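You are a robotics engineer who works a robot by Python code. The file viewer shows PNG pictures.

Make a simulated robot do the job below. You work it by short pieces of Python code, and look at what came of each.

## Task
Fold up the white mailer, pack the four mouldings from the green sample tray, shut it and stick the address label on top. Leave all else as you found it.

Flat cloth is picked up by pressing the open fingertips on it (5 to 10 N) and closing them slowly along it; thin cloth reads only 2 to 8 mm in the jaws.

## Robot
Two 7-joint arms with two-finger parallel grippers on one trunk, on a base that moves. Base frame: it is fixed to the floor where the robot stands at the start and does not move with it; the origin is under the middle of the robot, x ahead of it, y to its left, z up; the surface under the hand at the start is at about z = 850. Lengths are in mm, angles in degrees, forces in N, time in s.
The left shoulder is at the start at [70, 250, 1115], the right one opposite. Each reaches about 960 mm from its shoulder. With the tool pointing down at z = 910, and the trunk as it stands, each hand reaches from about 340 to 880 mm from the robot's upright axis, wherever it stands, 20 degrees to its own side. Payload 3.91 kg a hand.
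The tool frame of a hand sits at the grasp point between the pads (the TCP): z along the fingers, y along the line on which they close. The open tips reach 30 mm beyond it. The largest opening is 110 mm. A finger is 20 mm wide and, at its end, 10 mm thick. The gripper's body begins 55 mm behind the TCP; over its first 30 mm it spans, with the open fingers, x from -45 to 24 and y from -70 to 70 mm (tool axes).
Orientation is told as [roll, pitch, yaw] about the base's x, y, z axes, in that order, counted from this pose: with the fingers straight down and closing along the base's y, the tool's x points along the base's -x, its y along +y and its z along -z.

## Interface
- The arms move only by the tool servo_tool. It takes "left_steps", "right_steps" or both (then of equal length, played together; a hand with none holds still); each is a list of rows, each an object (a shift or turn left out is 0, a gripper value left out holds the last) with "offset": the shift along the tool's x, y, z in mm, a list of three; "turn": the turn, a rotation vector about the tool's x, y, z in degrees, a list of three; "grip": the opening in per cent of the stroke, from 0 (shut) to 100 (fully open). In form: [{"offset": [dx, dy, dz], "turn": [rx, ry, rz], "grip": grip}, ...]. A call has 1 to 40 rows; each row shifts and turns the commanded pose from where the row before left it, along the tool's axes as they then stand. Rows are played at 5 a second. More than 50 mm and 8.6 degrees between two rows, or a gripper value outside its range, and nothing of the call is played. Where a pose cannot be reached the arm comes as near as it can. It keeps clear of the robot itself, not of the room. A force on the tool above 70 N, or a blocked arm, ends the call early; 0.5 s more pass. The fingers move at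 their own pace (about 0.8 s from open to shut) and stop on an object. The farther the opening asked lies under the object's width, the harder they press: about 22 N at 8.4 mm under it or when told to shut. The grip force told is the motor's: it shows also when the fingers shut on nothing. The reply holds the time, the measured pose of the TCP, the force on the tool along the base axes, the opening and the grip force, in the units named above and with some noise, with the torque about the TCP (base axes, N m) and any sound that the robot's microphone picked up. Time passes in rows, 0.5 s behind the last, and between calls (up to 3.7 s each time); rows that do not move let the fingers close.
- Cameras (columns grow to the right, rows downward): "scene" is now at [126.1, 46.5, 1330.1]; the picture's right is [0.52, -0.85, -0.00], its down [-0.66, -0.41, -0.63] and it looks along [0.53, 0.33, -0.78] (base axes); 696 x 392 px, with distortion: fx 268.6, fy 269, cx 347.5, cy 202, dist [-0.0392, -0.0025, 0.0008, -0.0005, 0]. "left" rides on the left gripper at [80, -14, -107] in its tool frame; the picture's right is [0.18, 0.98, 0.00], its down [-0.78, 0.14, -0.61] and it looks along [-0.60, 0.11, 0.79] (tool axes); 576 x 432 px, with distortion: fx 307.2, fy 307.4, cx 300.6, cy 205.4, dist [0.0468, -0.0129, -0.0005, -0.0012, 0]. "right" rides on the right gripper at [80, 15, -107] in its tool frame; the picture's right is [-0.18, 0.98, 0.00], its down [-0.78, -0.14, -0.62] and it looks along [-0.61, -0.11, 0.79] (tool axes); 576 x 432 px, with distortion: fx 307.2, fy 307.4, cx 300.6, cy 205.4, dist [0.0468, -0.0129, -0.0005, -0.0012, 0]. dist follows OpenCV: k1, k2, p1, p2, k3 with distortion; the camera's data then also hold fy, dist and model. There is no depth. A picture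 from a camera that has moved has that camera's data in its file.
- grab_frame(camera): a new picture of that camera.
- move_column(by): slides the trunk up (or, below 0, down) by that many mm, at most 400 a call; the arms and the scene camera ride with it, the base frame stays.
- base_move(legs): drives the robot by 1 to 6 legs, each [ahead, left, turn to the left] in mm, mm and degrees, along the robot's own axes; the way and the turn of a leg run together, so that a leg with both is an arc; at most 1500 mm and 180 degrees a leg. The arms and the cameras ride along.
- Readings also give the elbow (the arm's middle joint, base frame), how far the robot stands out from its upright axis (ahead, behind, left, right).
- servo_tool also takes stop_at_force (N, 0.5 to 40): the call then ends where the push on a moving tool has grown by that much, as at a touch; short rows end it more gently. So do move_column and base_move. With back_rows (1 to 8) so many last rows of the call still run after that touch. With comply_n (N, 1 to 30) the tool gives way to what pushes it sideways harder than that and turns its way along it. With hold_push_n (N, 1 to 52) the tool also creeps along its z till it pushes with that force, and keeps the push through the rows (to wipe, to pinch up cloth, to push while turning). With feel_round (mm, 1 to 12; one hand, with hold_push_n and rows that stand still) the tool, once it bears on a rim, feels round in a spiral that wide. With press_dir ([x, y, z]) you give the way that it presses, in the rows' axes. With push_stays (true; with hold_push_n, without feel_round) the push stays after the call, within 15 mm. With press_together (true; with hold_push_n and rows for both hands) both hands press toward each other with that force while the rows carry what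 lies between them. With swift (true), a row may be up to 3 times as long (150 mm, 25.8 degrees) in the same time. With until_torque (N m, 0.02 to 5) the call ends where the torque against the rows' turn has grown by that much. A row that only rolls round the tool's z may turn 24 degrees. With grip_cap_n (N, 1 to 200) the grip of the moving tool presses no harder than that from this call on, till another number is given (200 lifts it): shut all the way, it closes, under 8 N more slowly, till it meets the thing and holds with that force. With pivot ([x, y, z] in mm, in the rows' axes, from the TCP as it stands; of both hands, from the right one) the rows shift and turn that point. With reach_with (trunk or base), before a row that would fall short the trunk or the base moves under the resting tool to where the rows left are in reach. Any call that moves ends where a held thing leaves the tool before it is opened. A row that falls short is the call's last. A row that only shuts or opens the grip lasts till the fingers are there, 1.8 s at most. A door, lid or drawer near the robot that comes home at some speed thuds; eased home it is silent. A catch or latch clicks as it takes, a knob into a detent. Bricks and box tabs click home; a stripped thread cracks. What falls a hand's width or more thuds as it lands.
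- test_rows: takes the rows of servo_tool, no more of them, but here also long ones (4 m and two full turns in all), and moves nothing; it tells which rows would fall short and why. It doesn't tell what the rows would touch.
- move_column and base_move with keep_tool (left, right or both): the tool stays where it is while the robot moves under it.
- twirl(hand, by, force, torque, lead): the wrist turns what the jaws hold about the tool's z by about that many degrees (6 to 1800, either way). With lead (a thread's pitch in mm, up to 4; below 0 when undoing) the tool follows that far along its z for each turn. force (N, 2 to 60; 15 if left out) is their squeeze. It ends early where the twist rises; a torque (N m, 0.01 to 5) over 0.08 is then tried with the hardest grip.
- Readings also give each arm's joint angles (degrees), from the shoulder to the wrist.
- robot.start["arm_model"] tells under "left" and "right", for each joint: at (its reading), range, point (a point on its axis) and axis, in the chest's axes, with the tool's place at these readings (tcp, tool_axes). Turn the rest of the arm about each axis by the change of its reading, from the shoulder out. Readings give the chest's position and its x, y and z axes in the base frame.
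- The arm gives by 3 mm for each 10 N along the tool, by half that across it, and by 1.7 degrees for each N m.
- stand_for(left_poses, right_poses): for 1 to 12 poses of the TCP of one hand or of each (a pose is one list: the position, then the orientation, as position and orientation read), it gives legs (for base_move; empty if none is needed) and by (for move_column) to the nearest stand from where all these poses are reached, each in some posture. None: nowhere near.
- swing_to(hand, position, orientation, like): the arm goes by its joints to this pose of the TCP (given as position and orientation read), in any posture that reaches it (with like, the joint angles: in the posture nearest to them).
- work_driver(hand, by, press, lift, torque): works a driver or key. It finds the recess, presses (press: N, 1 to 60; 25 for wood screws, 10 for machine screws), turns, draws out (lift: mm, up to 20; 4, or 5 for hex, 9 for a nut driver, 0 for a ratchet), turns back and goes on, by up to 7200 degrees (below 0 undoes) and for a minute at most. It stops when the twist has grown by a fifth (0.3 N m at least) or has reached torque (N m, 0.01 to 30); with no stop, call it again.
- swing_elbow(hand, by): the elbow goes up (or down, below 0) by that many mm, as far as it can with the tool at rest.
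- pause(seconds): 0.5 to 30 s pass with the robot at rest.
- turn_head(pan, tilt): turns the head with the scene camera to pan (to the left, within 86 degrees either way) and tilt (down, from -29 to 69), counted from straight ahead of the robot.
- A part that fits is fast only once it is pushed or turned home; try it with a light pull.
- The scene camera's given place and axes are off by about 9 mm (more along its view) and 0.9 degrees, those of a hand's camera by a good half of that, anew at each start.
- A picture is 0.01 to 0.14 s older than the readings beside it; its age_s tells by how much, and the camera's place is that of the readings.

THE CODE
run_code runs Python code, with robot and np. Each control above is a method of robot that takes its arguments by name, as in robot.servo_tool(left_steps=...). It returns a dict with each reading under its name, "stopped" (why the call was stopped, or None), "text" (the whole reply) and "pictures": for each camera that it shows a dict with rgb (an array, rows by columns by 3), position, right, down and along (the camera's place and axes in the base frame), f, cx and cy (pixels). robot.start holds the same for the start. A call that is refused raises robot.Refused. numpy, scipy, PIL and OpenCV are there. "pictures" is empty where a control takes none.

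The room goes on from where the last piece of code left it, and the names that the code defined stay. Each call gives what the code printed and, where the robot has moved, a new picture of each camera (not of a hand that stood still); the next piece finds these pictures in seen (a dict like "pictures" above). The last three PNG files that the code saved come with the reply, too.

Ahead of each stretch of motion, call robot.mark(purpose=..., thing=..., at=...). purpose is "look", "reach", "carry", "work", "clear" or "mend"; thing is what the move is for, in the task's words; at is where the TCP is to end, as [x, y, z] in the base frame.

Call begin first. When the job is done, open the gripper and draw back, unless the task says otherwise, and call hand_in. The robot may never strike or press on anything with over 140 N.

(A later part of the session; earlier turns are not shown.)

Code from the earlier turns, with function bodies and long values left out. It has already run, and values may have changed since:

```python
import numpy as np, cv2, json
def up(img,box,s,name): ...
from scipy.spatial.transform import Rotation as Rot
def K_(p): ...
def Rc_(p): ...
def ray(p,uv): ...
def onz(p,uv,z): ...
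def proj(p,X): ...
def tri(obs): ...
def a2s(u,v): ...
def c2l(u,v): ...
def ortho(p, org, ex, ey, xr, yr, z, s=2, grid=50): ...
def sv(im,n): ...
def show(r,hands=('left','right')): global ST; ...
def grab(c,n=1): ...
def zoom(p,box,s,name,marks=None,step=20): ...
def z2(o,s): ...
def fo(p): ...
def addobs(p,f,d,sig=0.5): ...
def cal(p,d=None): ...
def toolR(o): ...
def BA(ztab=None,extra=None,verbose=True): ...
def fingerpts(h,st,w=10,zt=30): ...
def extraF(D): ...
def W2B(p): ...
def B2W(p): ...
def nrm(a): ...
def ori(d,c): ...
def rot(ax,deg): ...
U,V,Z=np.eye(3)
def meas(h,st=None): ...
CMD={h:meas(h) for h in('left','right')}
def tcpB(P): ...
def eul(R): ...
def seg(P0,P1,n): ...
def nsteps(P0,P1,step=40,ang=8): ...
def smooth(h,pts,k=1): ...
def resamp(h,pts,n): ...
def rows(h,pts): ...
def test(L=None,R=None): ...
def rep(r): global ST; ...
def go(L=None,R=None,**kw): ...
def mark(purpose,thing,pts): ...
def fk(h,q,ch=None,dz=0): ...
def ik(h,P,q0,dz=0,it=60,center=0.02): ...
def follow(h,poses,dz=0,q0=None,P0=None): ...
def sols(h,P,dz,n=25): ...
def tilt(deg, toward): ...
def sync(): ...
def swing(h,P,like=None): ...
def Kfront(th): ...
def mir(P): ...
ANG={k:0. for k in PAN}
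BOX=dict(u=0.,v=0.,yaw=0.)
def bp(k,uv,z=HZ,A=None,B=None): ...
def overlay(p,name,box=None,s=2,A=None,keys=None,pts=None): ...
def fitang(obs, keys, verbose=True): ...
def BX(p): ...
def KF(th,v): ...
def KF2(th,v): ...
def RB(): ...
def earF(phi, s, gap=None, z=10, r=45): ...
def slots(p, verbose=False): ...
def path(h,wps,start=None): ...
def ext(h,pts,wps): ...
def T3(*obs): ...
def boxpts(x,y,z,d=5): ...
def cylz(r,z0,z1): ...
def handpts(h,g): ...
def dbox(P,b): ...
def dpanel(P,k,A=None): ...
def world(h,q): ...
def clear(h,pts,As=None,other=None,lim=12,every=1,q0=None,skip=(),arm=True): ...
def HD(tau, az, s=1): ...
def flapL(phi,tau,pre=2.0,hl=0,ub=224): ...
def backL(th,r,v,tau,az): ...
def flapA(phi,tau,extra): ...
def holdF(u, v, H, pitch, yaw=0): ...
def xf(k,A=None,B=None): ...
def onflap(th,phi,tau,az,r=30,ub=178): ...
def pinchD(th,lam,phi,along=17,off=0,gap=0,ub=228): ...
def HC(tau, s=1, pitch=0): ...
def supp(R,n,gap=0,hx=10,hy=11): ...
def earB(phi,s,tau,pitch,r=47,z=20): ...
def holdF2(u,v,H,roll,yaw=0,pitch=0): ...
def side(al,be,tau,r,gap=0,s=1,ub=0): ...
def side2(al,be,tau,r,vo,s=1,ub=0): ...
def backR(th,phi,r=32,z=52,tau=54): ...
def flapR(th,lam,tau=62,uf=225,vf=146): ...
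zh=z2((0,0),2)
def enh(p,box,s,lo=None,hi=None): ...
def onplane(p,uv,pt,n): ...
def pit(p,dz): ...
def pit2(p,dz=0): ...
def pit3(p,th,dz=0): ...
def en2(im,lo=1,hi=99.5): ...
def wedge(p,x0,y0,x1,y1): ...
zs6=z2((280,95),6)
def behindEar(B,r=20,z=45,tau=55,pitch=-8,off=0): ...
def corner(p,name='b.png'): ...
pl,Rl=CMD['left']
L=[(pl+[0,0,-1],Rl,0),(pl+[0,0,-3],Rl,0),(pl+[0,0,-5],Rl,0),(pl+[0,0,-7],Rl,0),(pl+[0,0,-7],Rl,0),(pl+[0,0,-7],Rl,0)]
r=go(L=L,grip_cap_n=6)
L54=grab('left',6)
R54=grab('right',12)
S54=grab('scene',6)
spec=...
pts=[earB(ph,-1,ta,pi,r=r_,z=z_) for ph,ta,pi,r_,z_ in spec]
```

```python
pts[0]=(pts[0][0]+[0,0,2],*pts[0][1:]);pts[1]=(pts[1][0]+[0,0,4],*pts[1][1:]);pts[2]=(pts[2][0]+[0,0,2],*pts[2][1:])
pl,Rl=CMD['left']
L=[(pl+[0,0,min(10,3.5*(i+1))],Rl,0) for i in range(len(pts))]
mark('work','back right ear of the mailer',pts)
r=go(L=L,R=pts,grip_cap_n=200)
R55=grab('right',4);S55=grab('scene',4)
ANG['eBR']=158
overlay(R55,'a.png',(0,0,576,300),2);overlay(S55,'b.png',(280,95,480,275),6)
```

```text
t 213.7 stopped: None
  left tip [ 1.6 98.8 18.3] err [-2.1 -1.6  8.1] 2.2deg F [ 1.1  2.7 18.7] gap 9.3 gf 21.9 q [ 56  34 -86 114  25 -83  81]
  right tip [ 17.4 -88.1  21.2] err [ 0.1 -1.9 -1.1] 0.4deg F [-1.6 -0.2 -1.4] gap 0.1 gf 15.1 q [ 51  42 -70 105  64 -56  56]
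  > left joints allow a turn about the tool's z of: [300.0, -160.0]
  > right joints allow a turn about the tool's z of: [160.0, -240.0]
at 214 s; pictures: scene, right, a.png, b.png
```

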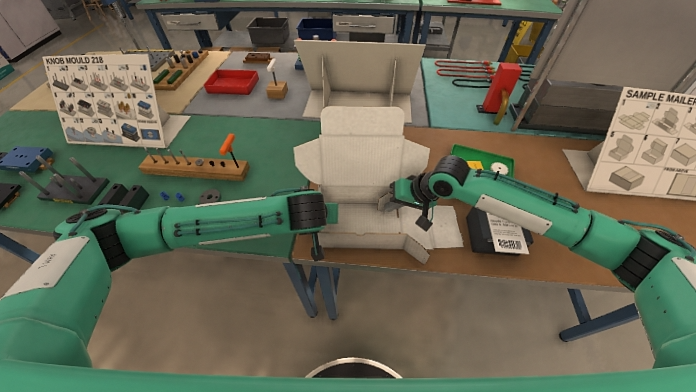

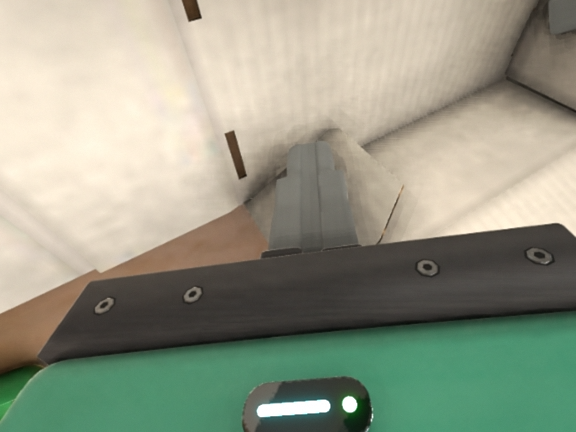

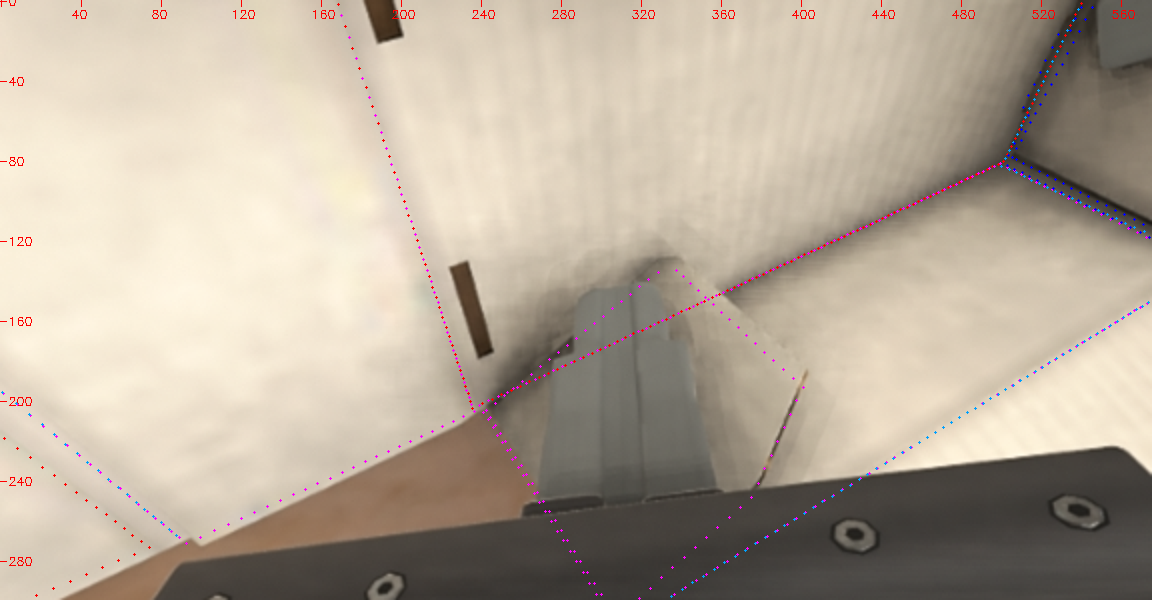

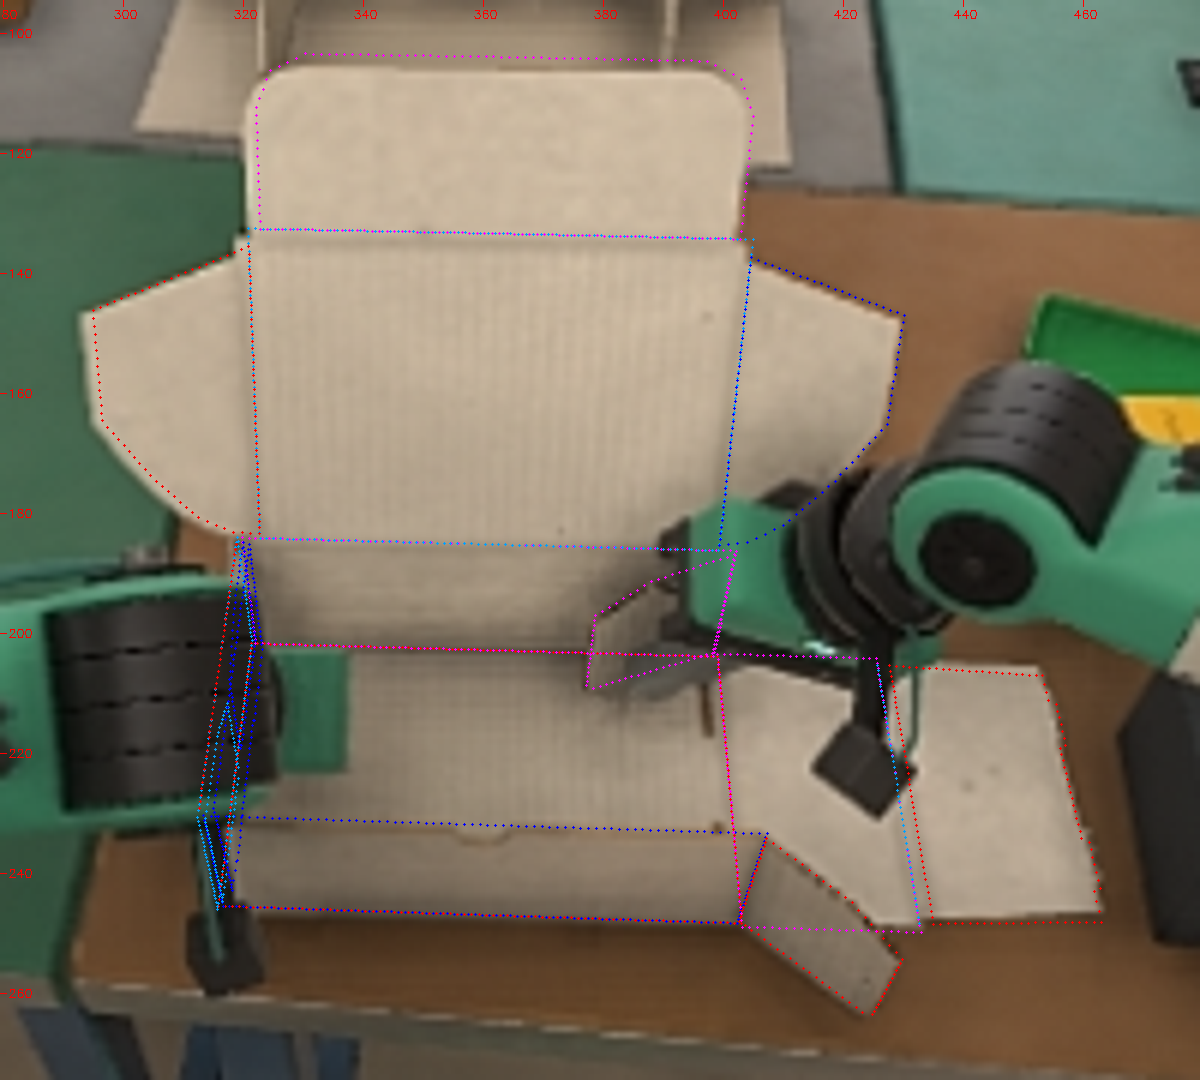

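```python
ob=slots(R55,True)
obs=ob+[(R55,'base',(-22.7,-107.2),zh(386,39),2.0),(R55,'OR',(73.2,-189.6),zh(201,545),2.6),(R55,'base',(70,105),zh(1012,157),2.6),(S55,'IR',(-65.7,-268.6),zs6(1103,910),2.6),(S55,'eFR',(-129,-178),zs6(903,960)),(S55,'eFR',(-78,-178),zs6(872,1015)),(R55,'eBR',(129,-178),zh(807,371))]
fitang(obs,['u','v','yaw','eFR','eBR'])
def earFc(phi,s,tau,pitch,r=47,z=22,off=0):
    k='eFL' if s>0 else 'eFR';A=dict(ANG,F=90);A[k]=phi;Rk,t=xf(k,A);n=-Rk[:,2];R=HC(tau,s,pitch)
    return (bp(k,(-71.5-z,s*(110.8+r)),0,A)+(supp(R,n)+off)*n,R,0)
back=[earB(140,-1,28,13),earB(118,-1,25,10),earB(96,-1,21,7),earB(72,-1,17,4,r=58)]
Rq=HC(12,-1,0)
rnd=[(BX([-25,-168,26]),HC(14,-1,2),0),(BX([-62,-186,27]),Rq,0),(BX([-100,-193,27]),Rq,0),(BX([-130,-182,26]),Rq,0),(BX([-139,-158,25]),Rq,0),(BX([-130,-140,24]),Rq,0)]
phs=[-42,-26,-10,6,22,38,54,70,85,100,114,128,140,151,158]
arc=[earFc(ph,-1,12,0 if ph<100 else -(ph-100)/58*6,r=49 if ph<0 else 47) for ph in phs]
pts=back+rnd+arc
As=[dict(eBR=a) for a in(140,118,96,92)]+[dict(eBR=92)]*6+[dict(eBR=92,eFR=p) for p in phs]
clear('right',pts,As=As,lim=14);test(R=pts)
```

```text
right 37.8 -107.2 1.9 1.6 5.25 30.5
{'u': -24.6, 'v': -11.9, 'yaw': -1.1, 'eFR': -42.6, 'eBR': 153.1} [-0.7 -1.9  0.7 -0.1  1.2  1.1 -4.3 -2.1 -0.2  0.2 -0.2 -0.   0.1 -0.  -0.5  0.2]
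0 [  5. -96.  23.] q[ 51  42 -71 105  66 -59  55] m39 e0 fing-eBR 2
1 [  -3. -114.   23.] q[ 52  43 -71 106  68 -63  55] m38 e0 fing-eBR 2
2 [  -3. -131.   23.] q[ 54  43 -72 105  69 -68  56] m39 e0 fing-eBR 3
3 [  -6. -155.   23.] q[ 56  44 -73 104  71 -72  55] m40 e0 
4 [ -53. -179.   26.] q[ 55  49 -74 111  71 -75  59] m33 e0 
5 [ -90. -197.   27.] q[ 54  53 -75 117  71 -77  61] m27 e0 body-disp 22
6 [-128. -203.   27.] q[ 52  57 -75 123  69 -76  64] m21 e0 body-disp 19
7 [-158. -191.   26.] q[ 51  57 -76 127  66 -76  69] m17 e0 body-disp 25
8 [-167. -167.   25.] q[ 51  54 -77 128  64 -77  73] m16 e0 
9 [-157. -149.   24.] q[ 51  50 -77 127  63 -78  74] m17 e0 fing-eFR 3
10 [-143. -146.   23.] q[ 52  49 -77 124  64 -79  73] m20 e0 fing-eFR 0
11 [-134. -158.   23.] q[ 53  51 -77 123  66 -78  70] m21 e0 fing-eFR 0
12 [-121. -167.   23.] q[ 53  51 -76 121  67 -77  68] m23 e0 fing-eFR 0
13 [-107. -169.   23.] q[ 54  51 -76 119  68 -77  66] m25 e0 fing-eFR 1
14 [ -95. -170.   23.] q[ 54  50 -76 117  69 -77  65] m27 e0 fing-eFR 2
15 [ -83. -168.   23.] q[ 55  49 -76 115  70 -77  64] m29 e0 fing-eFR 2
16 [ -70. -162.   23.] q[ 56  47 -76 113  70 -78  63] m31 e0 fing-eFR 2
17 [ -60. -152.   23.] q[ 57  45 -76 111  70 -78  63] m33 e0 fing-eFR 3
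18 [ -53. -139.   23.] q[ 57  43 -76 109  70 -78  64] m35 e0 fing-eFR 3
19 [ -50. -127.   23.] q[ 58  41 -76 109  70 -79  65] m35 e0 fing-eFR 3
20 [ -49. -117.   23.] q[ 58  40 -77 107  71 -80  65] m35 e0 fing-eFR 3
21 [ -51. -106.   23.] q[ 58  38 -77 106  72 -80  66] m35 e0 fing-eFR 3
22 [-56. -96.  23.] q[ 58  37 -77 106  73 -81  66] m34 e0 fing-eFR 2
23 [-62. -88.  23.] q[ 58  36 -77 106  73 -81  67] m34 e0 fing-eFR 2
24 [-67. -84.  23.] q[ 59  35 -78 106  74 -82  68] m33 e0 fing-eFR 2
25 every row is in reach
at 214 s; pictures: scene
```

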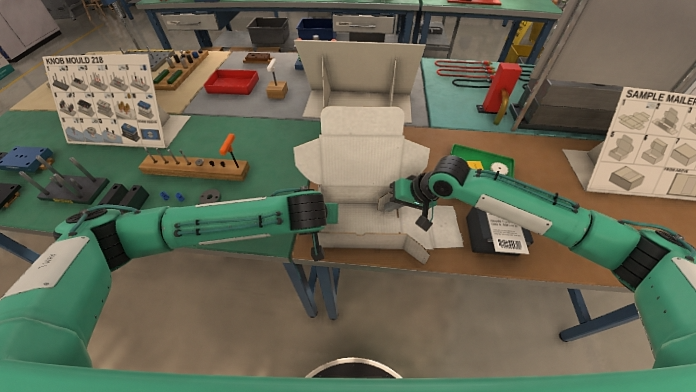

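```python
rep(robot.pause(seconds=7))
rnd=[(BX([-8,-160,25]),HC(15,-1,3),0),(BX([-38,-175,26]),HC(13,-1,1),0),(BX([-70,-187,27]),Rq,0),(BX([-102,-192,27]),Rq,0),(BX([-130,-182,26]),Rq,0),(BX([-139,-158,25]),Rq,0),(BX([-130,-140,24]),Rq,0)]
mark('reach','front right ear of the mailer',rnd)
r=go(R=back+rnd)
mark('work','front right ear of the mailer',arc)
r=go(R=arc)
R56=grab('right',4);S56=grab('scene',4)
ANG['eBR']=92;ANG['eFR']=158
overlay(R56,'a.png',(0,0,576,300),2);overlay(S56,'b.png',(280,95,480,275),6)
```

```text
t 220.7 stopped: None
  left tip [ 1.4 98.8 18.2] err [-2.2 -1.5  7.9] 2.4deg F [-0.3  0.1 17.7] gap 9.3 gf 22.0 q [ 56  34 -86 114  25 -83  81]
  right tip [ 18.1 -86.1  21.9] err [ 0.8  0.1 -0.4] 0.2deg F [-1.  -0.7 -0.7] gap 0.1 gf 15.1 q [ 50  42 -70 105  63 -56  56]
  > left_mean force: [0.43, 1.81, 18.19]
  > right_mean force: [-0.14, -0.74, 0.34]
t 223.3 stopped: None
  left tip [ 1.5 98.7 18.2] err [-2.1 -1.6  7.9] 2.4deg F [-0.1  0.7 17.6] gap 9.3 gf 21.6 q [ 56  34 -86 114  25 -83  81]
  right tip [-155.4 -150.    22.6] err [ 2.  -0.8 -1.4] 0.4deg F [-0.1  1.3  0.1] gap 0.1 gf 14.7 q [ 51  51 -77 127  63 -79  74]
  > right joints allow a turn about the tool's z of: [120.0, -270.0]
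t 227.1 stopped: None
  left tip [ 1.6 99.  18.2] err [-2.1 -1.4  7.9] 2.4deg F [ 0.4  0.3 19. ] gap 9.3 gf 22.2 q [ 56  34 -86 114  25 -83  81]
  right tip [-66.1 -84.4  23.2] err [ 0.6 -0.8 -0.1] 0.7deg F [0.9 0.2 1.5] gap 0.1 gf 15.4 q [ 58  36 -76 107  73 -82  68]
  > right joints allow a turn about the tool's z of: [120.0, -240.0]
at 227 s; pictures: scene, right, a.png, b.png
```

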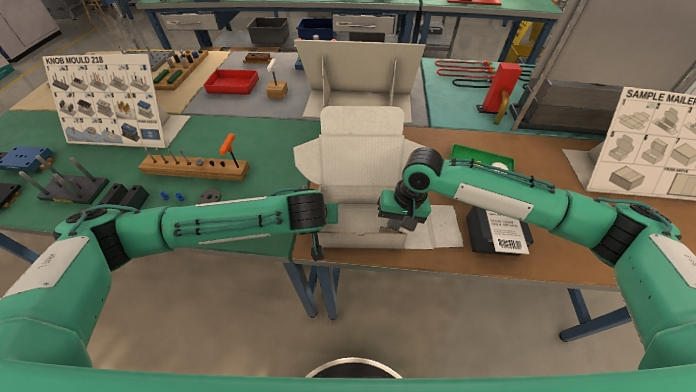

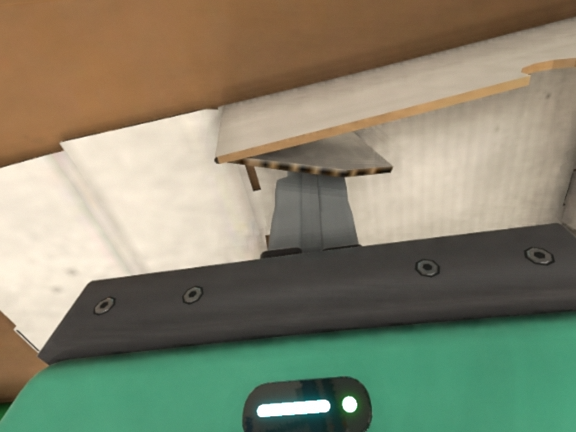

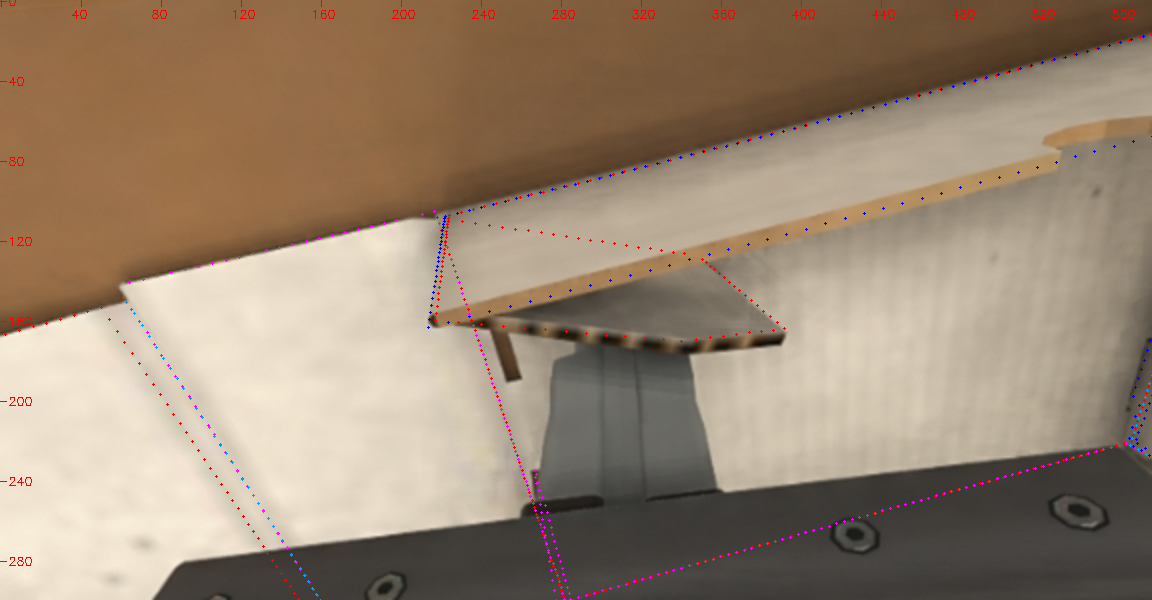

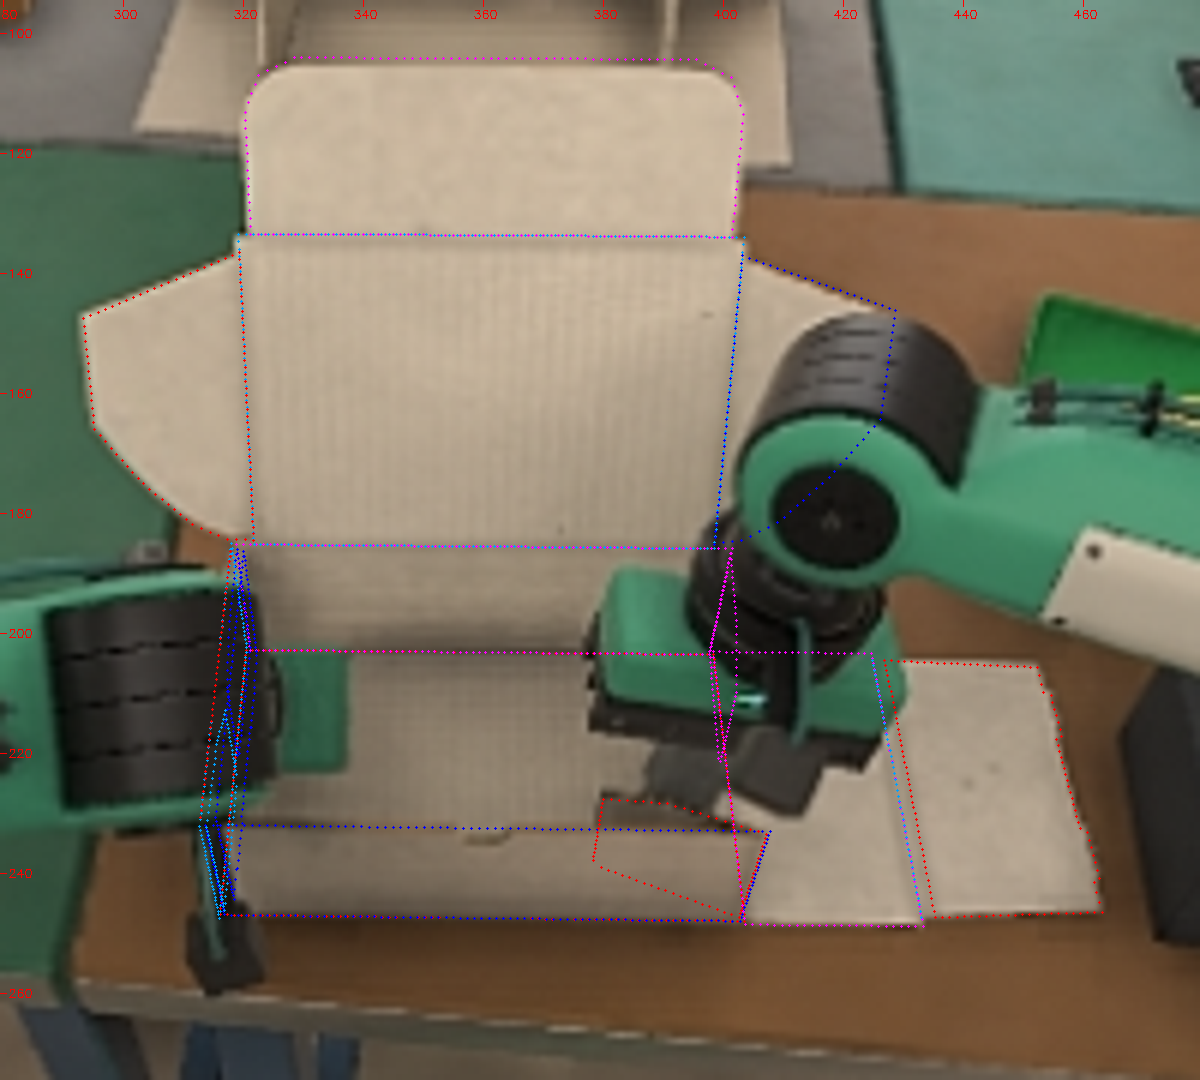

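```python
back=[earFc(138,-1,13,-4),earFc(116,-1,15,-2),earFc(94,-1,18,0,z=24),earFc(70,-1,22,0,r=56,z=32)]
out=[(BX([-22,-172,56]),HC(28,-1),0),(BX([-12,-208,80]),HC(34,-1),0),(BX([-4,-245,98]),HC(39,-1),0),(BX([0,-272,106]),HC(43,-1),0),(BX([0,-284,106]),HC(43,-1),0)]
ptsO=back+out
clear('right',ptsO,As=[dict(eFR=a) for a in(138,116,94)]+[dict(eFR=92)]*6,lim=14);test(R=ptsO)
print([round(np.linalg.norm(tcpB(a)-tcpB(b))) for a,b in zip([CMD['right']]+ptsO,ptsO)])
```

```text
0 [-55. -98.  23.] q[ 57  37 -76 106  73 -80  66] m35 e0 fing-eFR 2
1 [ -49. -115.   23.] q[ 57  40 -75 107  72 -77  63] m37 e0 fing-eFR 3
2 [ -51. -131.   25.] q[ 55  44 -74 109  73 -73  61] m35 e0 fing-eFR 3
3 [ -51. -155.   33.] q[ 54  49 -72 110  77 -70  56] m34 e0 
4 [ -50. -183.   56.] q[ 52  55 -68 110  85 -66  48] m34 e0 body-disp 23
5 [ -41. -220.   80.] q[ 51  60 -64 108  96 -65  38] m36 e0 
6 [ -33. -257.   98.] q[ 50  64 -61 104 105 -65  29] m40 e0 
7 [ -30. -284.  106.] q[ 48  66 -59 101 112 -65  21] m43 e0 fing-disp 22
8 [ -30. -296.  106.] q[ 47  67 -58 100 113 -66  20] m44 e0 fing-disp 22
9 every row is in reach
[18, 19, 18, 26, 38, 46, 43, 30, 12]
at 227 s; pictures: scene
```

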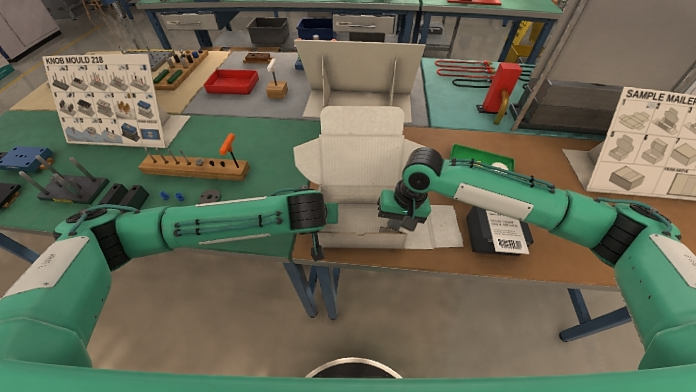

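```python
rep(robot.pause(seconds=8))
mark('reach','right side wall of the mailer',ptsO)
r=go(R=ptsO)
R57=grab('right',6);S57=grab('scene',6)
ANG['eFR']=92
overlay(R57,'a.png',(200,0,576,200),3);overlay(S57,'b.png',(360,170,480,265),10);zoom(S57,(360,170,480,265),10,'c.png')
```

```text
t 235.1 stopped: None
  left tip [ 1.5 98.9 18.2] err [-2.1 -1.5  7.9] 2.4deg F [-0.6  1.1 17.3] gap 9.3 gf 22.3 q [ 56  34 -86 114  25 -83  81]
  right tip [-66.  -86.2  23.2] err [ 0.7 -2.5 -0.1] 0.7deg F [1.  0.4 0.9] gap 0.1 gf 15.3 q [ 58  36 -76 107  73 -82  68]
  > left_mean force: [-0.34, 0.64, 18.14]
  > right_mean force: [0.53, 0.27, 0.13]
t 237.6 stopped: None
  left tip [ 1.6 98.8 18.2] err [-2.1 -1.6  7.9] 2.3deg F [-1.   3.2 19. ] gap 9.3 gf 22.1 q [ 56  34 -86 114  25 -82  81]
  right tip [ -29.  -297.4  105.5] err [ 1.2 -1.6 -0.5] 0.2deg F [-0.2 -0.5 -0.4] gap 0.1 gf 15.4 q [ 46  67 -57 101 113 -66  20]
  > right joints allow a turn about the tool's z of: [150.0, -190.0]
at 238 s; pictures: scene, right, a.png, b.png, c.png
```

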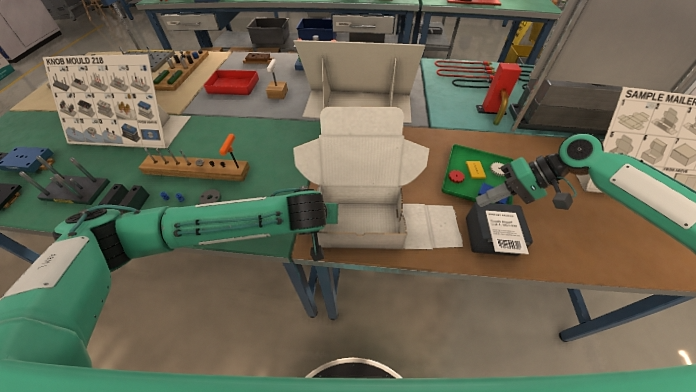

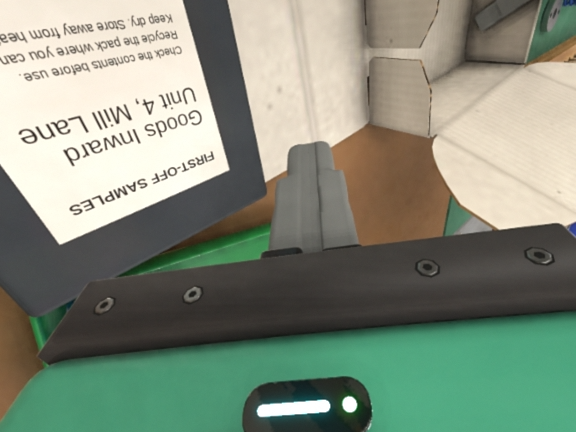

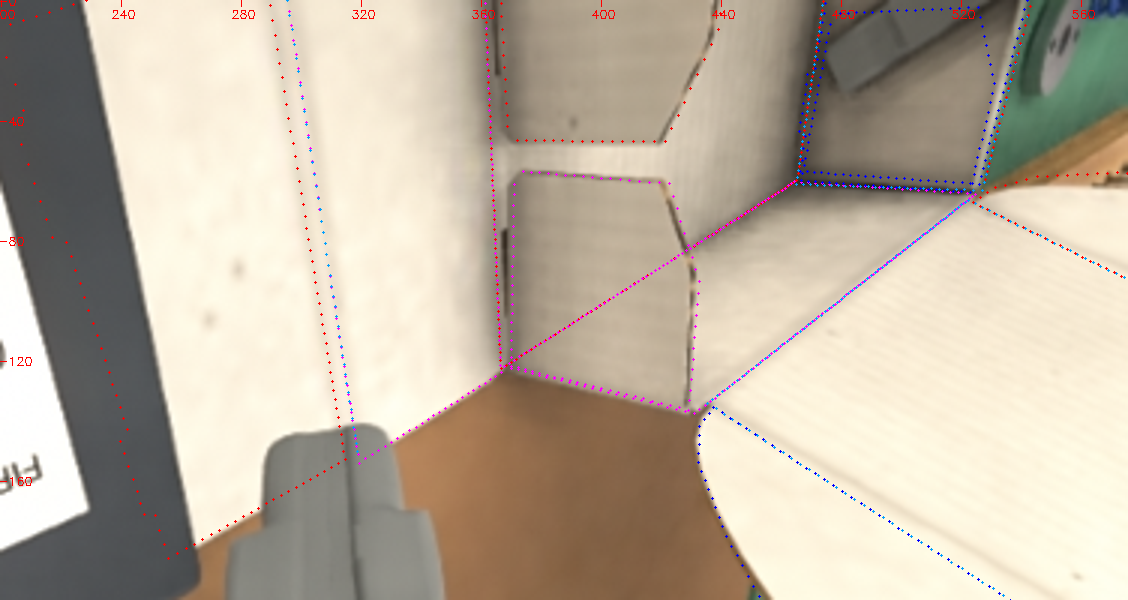

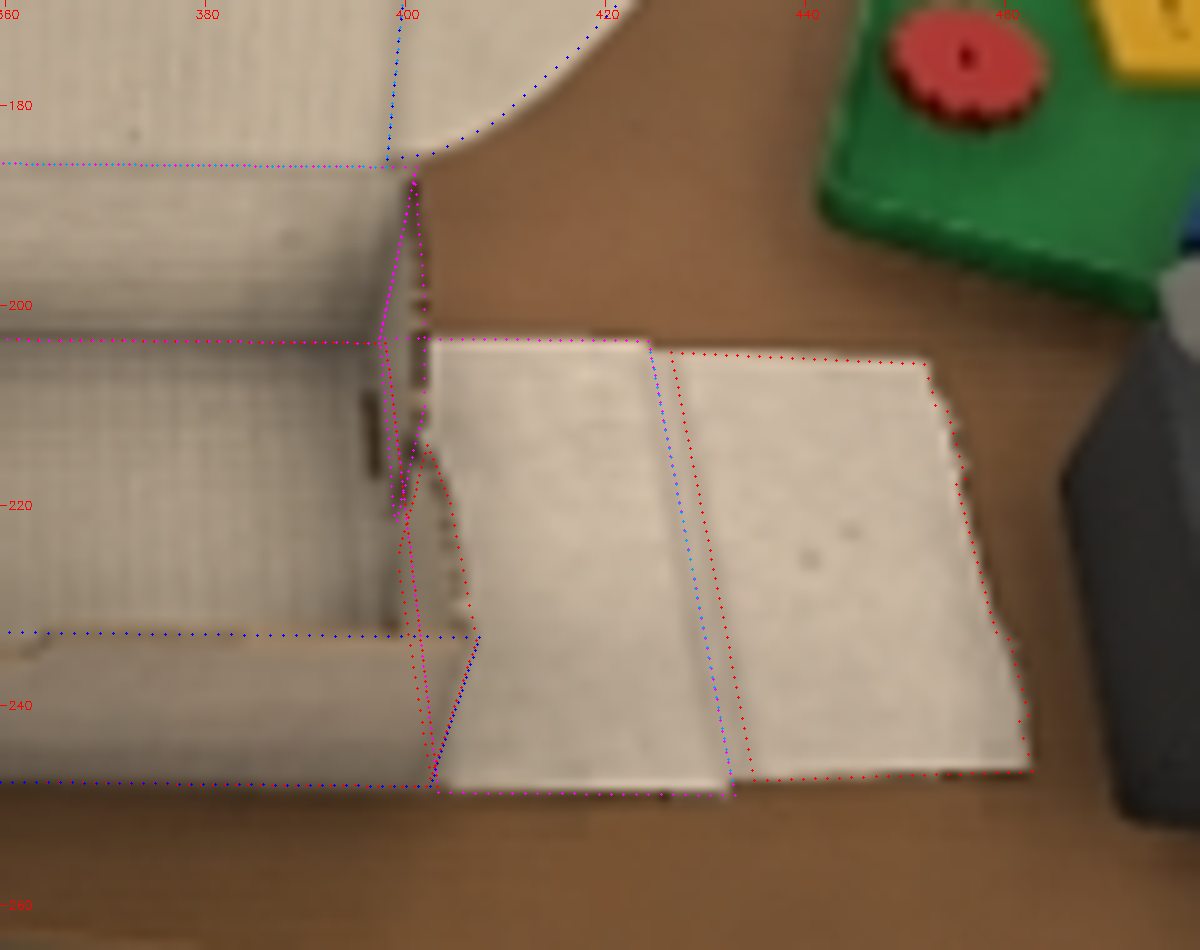

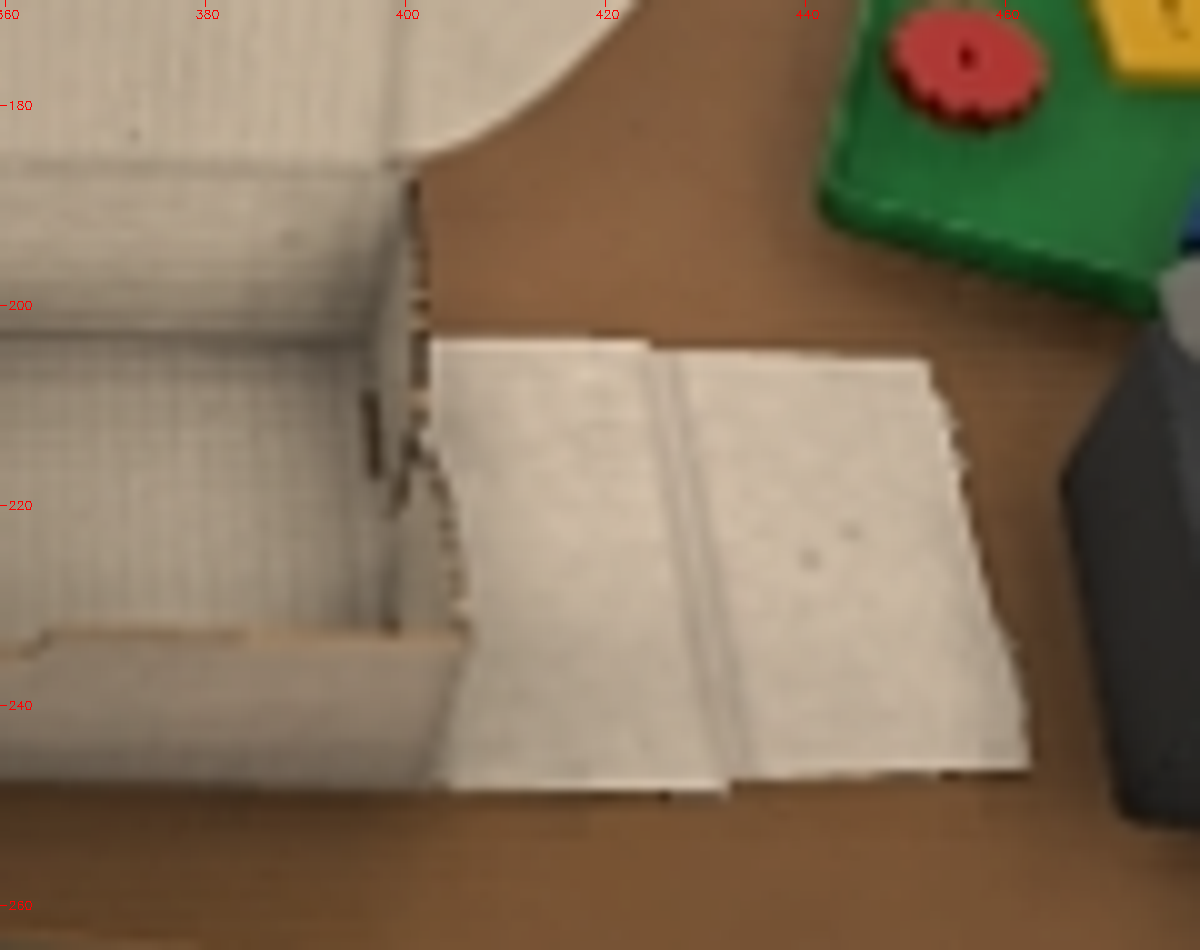

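```python
B0=dict(BOX);PL0=meas('left');piv=BX([0,114.3,0]);axU=RB()@U
print(Rot.from_matrix(PL0[1]@HC(0,1,35).T).as_rotvec(degrees=True))
def tipL(th,dz=0):
    Rr=rot(axU,-th);return (piv+Rr@(PL0[0]-piv)+[0,0,dz],Rr@PL0[1],0)
def tipB(th):
    B=dict(B0,roll=-th,z=0);R,t=xf('base',B=B);d=piv-(R@[0,114.3,0]+t);B['u']+=d[0];B['v']+=d[1];B['z']=d[2];return B
ths=[0,4,10,16,21,23]
L=[tipL(t,dz=0.5 if t==0 else 1.5) for t in ths]
q=None
for t,P in zip(ths,L):
    BOX.update(tipB(t));print(t,'edge',bp('IR',(0,-270),0).round());q=clear('left',[P],skip=('OL','SL','IL','eFL','eBL','base'),q0=q);clear('right',[(*CMD['right'],0)],arm=False,other=P)
BOX.update(B0);test(L=L)
```

```text
[ 1.   1.1 -0.8]
0 edge [ -30. -282.    0.]
0 [ 2. 99. 19.] q[ 56  34 -86 114  25 -82  81] m30 e0 
0 [ -30. -296.  106.]  fing-disp 22
4 edge [ -30. -281.   27.]
0 [  2. 100.  20.] q[ 55  36 -84 115  25 -78  82] m29 e0 
0 [ -30. -296.  106.]  fing-disp 22
10 edge [ -30. -276.   67.]
0 [  2. 102.  20.] q[ 53  39 -83 116  26 -71  83] m28 e0 
0 [ -30. -296.  106.]  fing-disp 22
16 edge [ -30. -267.  106.]
0 [  2. 104.  20.] q[ 52  42 -81 116  27 -65  84] m28 e0 
0 [ -30. -296.  106.]  fing-disp 22
21 edge [ -29. -256.  138.]
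0 [  2. 106.  20.] q[ 50  44 -79 116  27 -59  85] m28 e0 
0 [ -30. -296.  106.]  fing-disp 22
23 edge [ -29. -251.  150.]
0 [  2. 106.  19.] q[ 49  45 -79 116  27 -56  85] m28 e0 
0 [ -30. -296.  106.]  fing-disp 22
6 every row is in reach
at 238 s; pictures: scene
```

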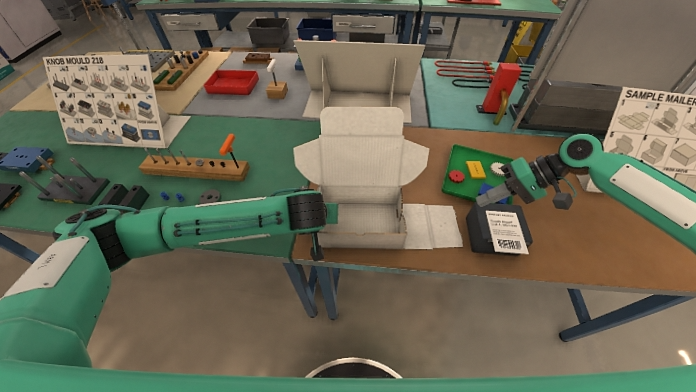

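```python
mark('work','the mailer, tipped to raise its right side wall',L)
r=go(L=L)
R58=grab('right',4);S58=grab('scene',6)
BOX.update(tipB(23))
overlay(R58,'a.png',(150,0,576,300),2);overlay(S58,'b.png',(270,90,510,275),5)
```

```text
t 239.1 stopped: None
  left tip [  1.4 105.3  21.5] err [-0.3 -0.9  2. ] 0.3deg F [ 0.6  0.1 -1.3] gap 9.2 gf 21.9 q [ 50  45 -79 117  27 -58  86]
  right tip [ -28.9 -295.8  107.6] err [ 1.3 -0.   1.6] 0.2deg F [-0.4  0.2  0. ] gap 0.1 gf 15.0 q [ 46  67 -57 101 113 -66  20]
  > left joints allow a turn about the tool's z of: [320.0, -160.0]
at 239 s; pictures: scene, left, a.png, b.png
```

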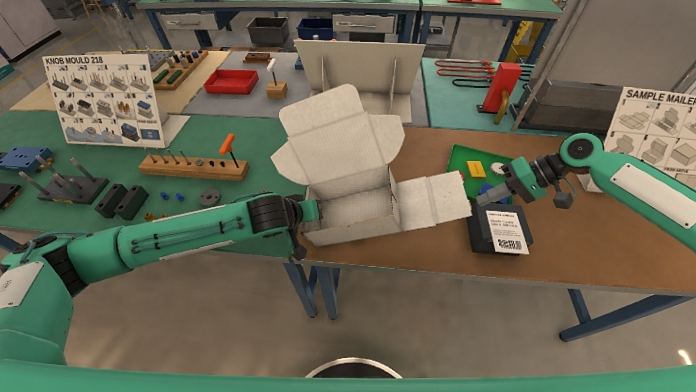

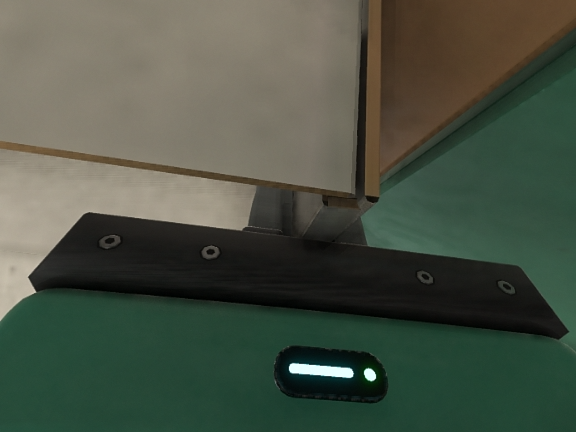

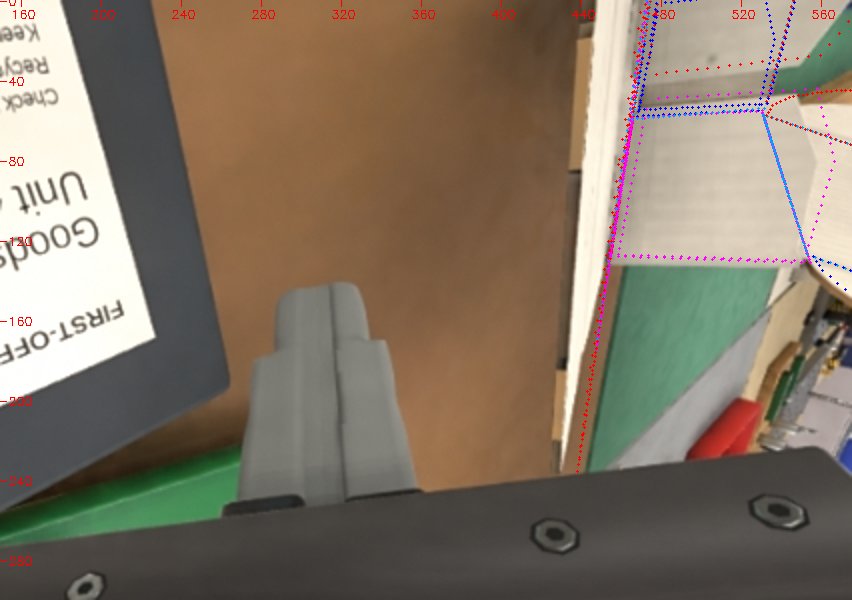

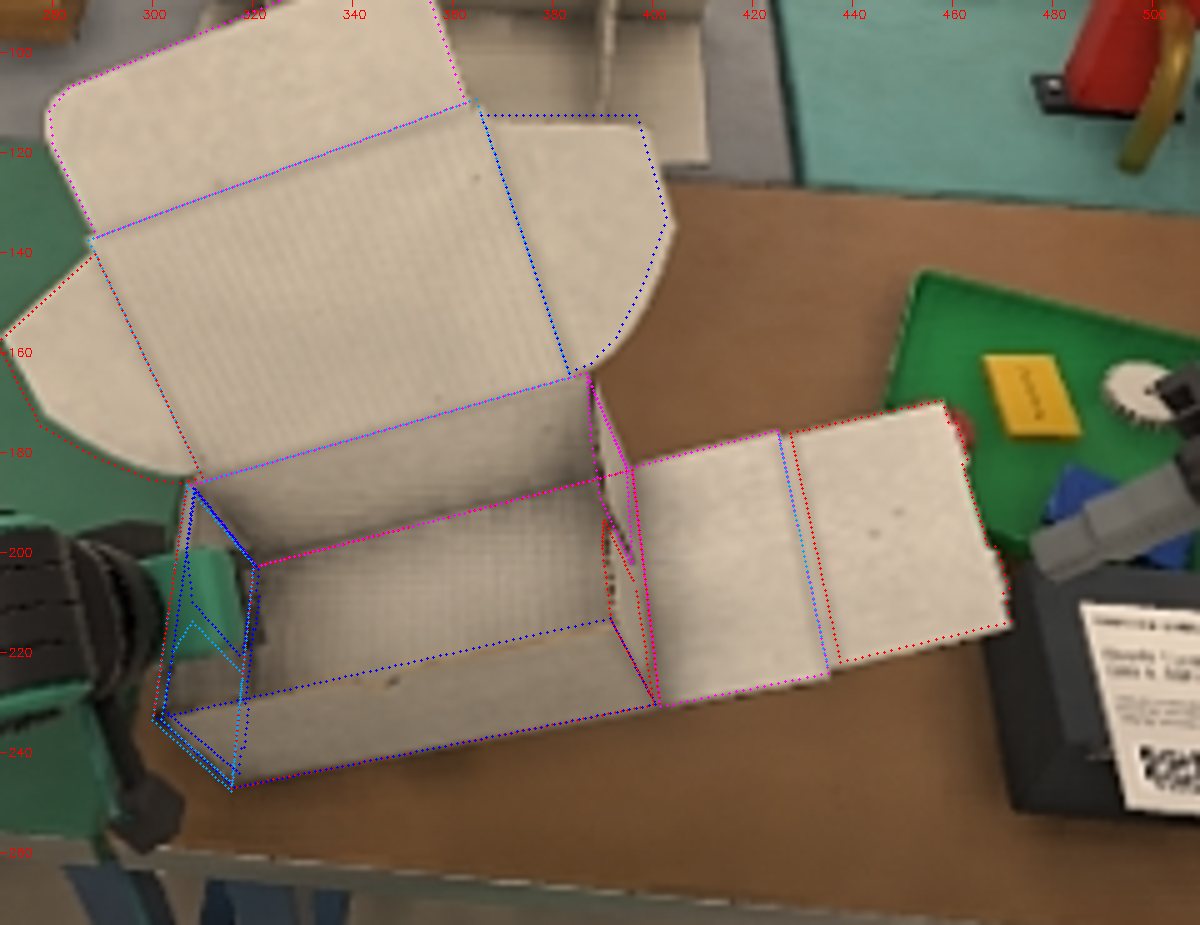

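```python
def side3(th,al,be,tau,r,gap=0,s=-1,ub=0):
    BOX.update(tipB(th));n_='R';A=dict(ANG);A.update({'O'+n_:al,'S'+n_:be/2,'I'+n_:be/2})
    R=HC(tau,s);Rk,t=xf('I'+n_,A);n=-Rk[:,2];yo=R[:,1]*np.sign(R[:,1]@(s*RB()@V))
    if th+al+be<90-tau:
        E_=bp('I'+n_,(ub,s*268.6),0,A);return (E_+(73-r)*R[:,2]+14*yo,R,0)
    P=bp('I'+n_,(ub,s*(195.5+r)),0,A);cI=P-5*yo*np.sign(-n@yo)
    return (cI+(5+gap/2)*yo,R,gap/1.1)
spec=[(23,-1,0,43,28,0),(20,7,5,43,28,0),(15,18,8,43,28,0),(9,30,10,43,28,0),(4,42,11,43,30,0),(0,54,12,42,33,0),(0,66,12,41,38,0),(0,77,13,40,42,0),(0,86,14,39,45,12),(0,90,16,38,45,28)]
Rp=[side3(*s_) for s_ in spec];Lp=[tipL(s_[0],dz=1.5 if s_[0]>0 else -1) for s_ in spec]
for i in(-3,-2,-1): Lp[i]=tipL(0,dz=-4)
pre=[(CMD['right'][0]*.6+Rp[0][0]*.4,Rp[0][1],0),(CMD['right'][0]*.22+Rp[0][0]*.78,Rp[0][1],0)]
q=None
for s_,P,PLk in zip(spec,Rp,Lp):
    BOX.update(tipB(s_[0]));q=clear('right',[P],As=[dict(OR=s_[1],SR=s_[2]/2,IR=s_[2]/2)],other=PLk,q0=q,lim=14)
BOX.update(B0);Rp=pre+Rp;Lp=[Lp[0]]*2+Lp;test(L=Lp,R=Rp)
```

```text
0 [ -29. -231.  105.] q[ 48  61 -59 105 107 -63  29] m39 e0 fing-IR 1
0 [ -29. -226.  112.] q[ 49  61 -59 105 106 -64  30] m39 e0 fing-IR 1
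0 [ -29. -221.  110.] q[ 49  61 -59 105 106 -63  31] m39 e0 fing-IR 1
0 [ -29. -212.  103.] q[ 48  60 -59 105 105 -63  32] m39 e0 fing-IR 1
0 [ -28. -206.   95.] q[ 48  59 -60 105 104 -62  32] m39 e0 fing-IR 2
0 [ -28. -195.   91.] q[ 49  57 -61 106 101 -62  34] m38 e0 fing-IR 2
0 [ -28. -175.  107.] q[ 51  56 -61 107  99 -63  39] m37 e0 fing-IR 2
0 [ -27. -152.  117.] q[ 53  53 -62 108  96 -64  44] m36 e0 fing-IR 2
0 [ -27. -136.  118.] q[ 54  51 -63 109  94 -64  47] m35 e0 fing-IR 2
0 [ -27. -132.  113.] q[ 54  50 -64 109  93 -65  48] m35 e0 fing-IR 2
12 every row is in reach
at 239 s; pictures: scene
```

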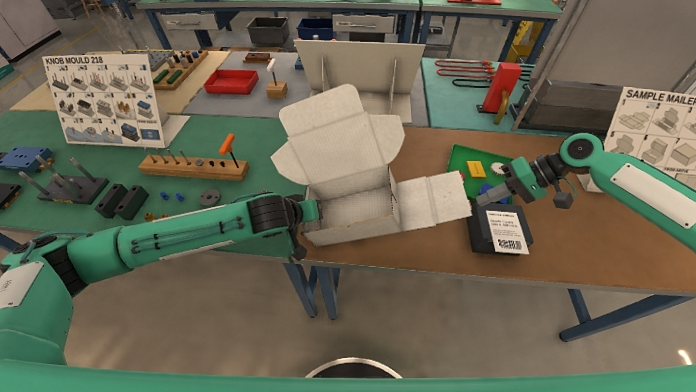

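```python
spec=[(23,-1,0,43,28,0),(20,7,5,43,28,0),(15,20,8,43,28,0),(9,35,10,43,30,0),(4,49,11,42,33,0),(1,61,12,42,36,0),(0,72,12,41,39,0),(0,81,13,40,42,0),(0,87,14,39,45,12),(0,90,16,38,45,28)]
Rp=[side3(*s_) for s_ in spec];Lp=[tipL(s_[0],dz=1.5 if s_[0]>0 else -1) for s_ in spec]
for i in(-3,-2,-1): Lp[i]=tipL(0,dz=-4)
BOX.update(B0);Rp=pre+Rp;Lp=[Lp[0]]*2+Lp
print([p[0].round().tolist() for p in Rp])
mark('work','right side wall of the mailer',Rp)
r=go(L=Lp,R=Rp)
R59=grab('right',4);S59=grab('scene',6)
ANG.update(OR=90,SR=8,IR=8)
overlay(R59,'a.png',(0,0,576,300),2);overlay(S59,'b.png',(280,95,480,275),6)
```

```text
[[-30.0, -270.0, 105.0], [-29.0, -245.0, 105.0], [-29.0, -231.0, 105.0], [-29.0, -226.0, 112.0], [-29.0, -218.0, 114.0], [-28.0, -207.0, 111.0], [-28.0, -196.0, 106.0], [-28.0, -182.0, 106.0], [-28.0, -163.0, 112.0], [-27.0, -143.0, 118.0], [-27.0, -134.0, 118.0], [-27.0, -132.0, 113.0]]
t 242.1 stopped: None
  left tip [ 0.4 96.8 19.3] err [-1.2 -2.   5.1] 0.9deg F [ 1.4  0.8 10.6] gap 9.2 gf 21.9 q [ 56  34 -86 114  26 -83  81]
  right tip [ -24.8 -130.7  112.1] err [ 2.2  1.1 -0.5] 0.4deg F [ 0.1 -2.6  0.4] gap 27.6 gf 0.0 q [ 54  51 -64 109  93 -64  48]
  > left joints allow a turn about the tool's z of: [300.0, -160.0]
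  > right joints allow a turn about the tool's z of: [120.0, -220.0]
at 242 s; pictures: scene, right, left, a.png, b.png
```

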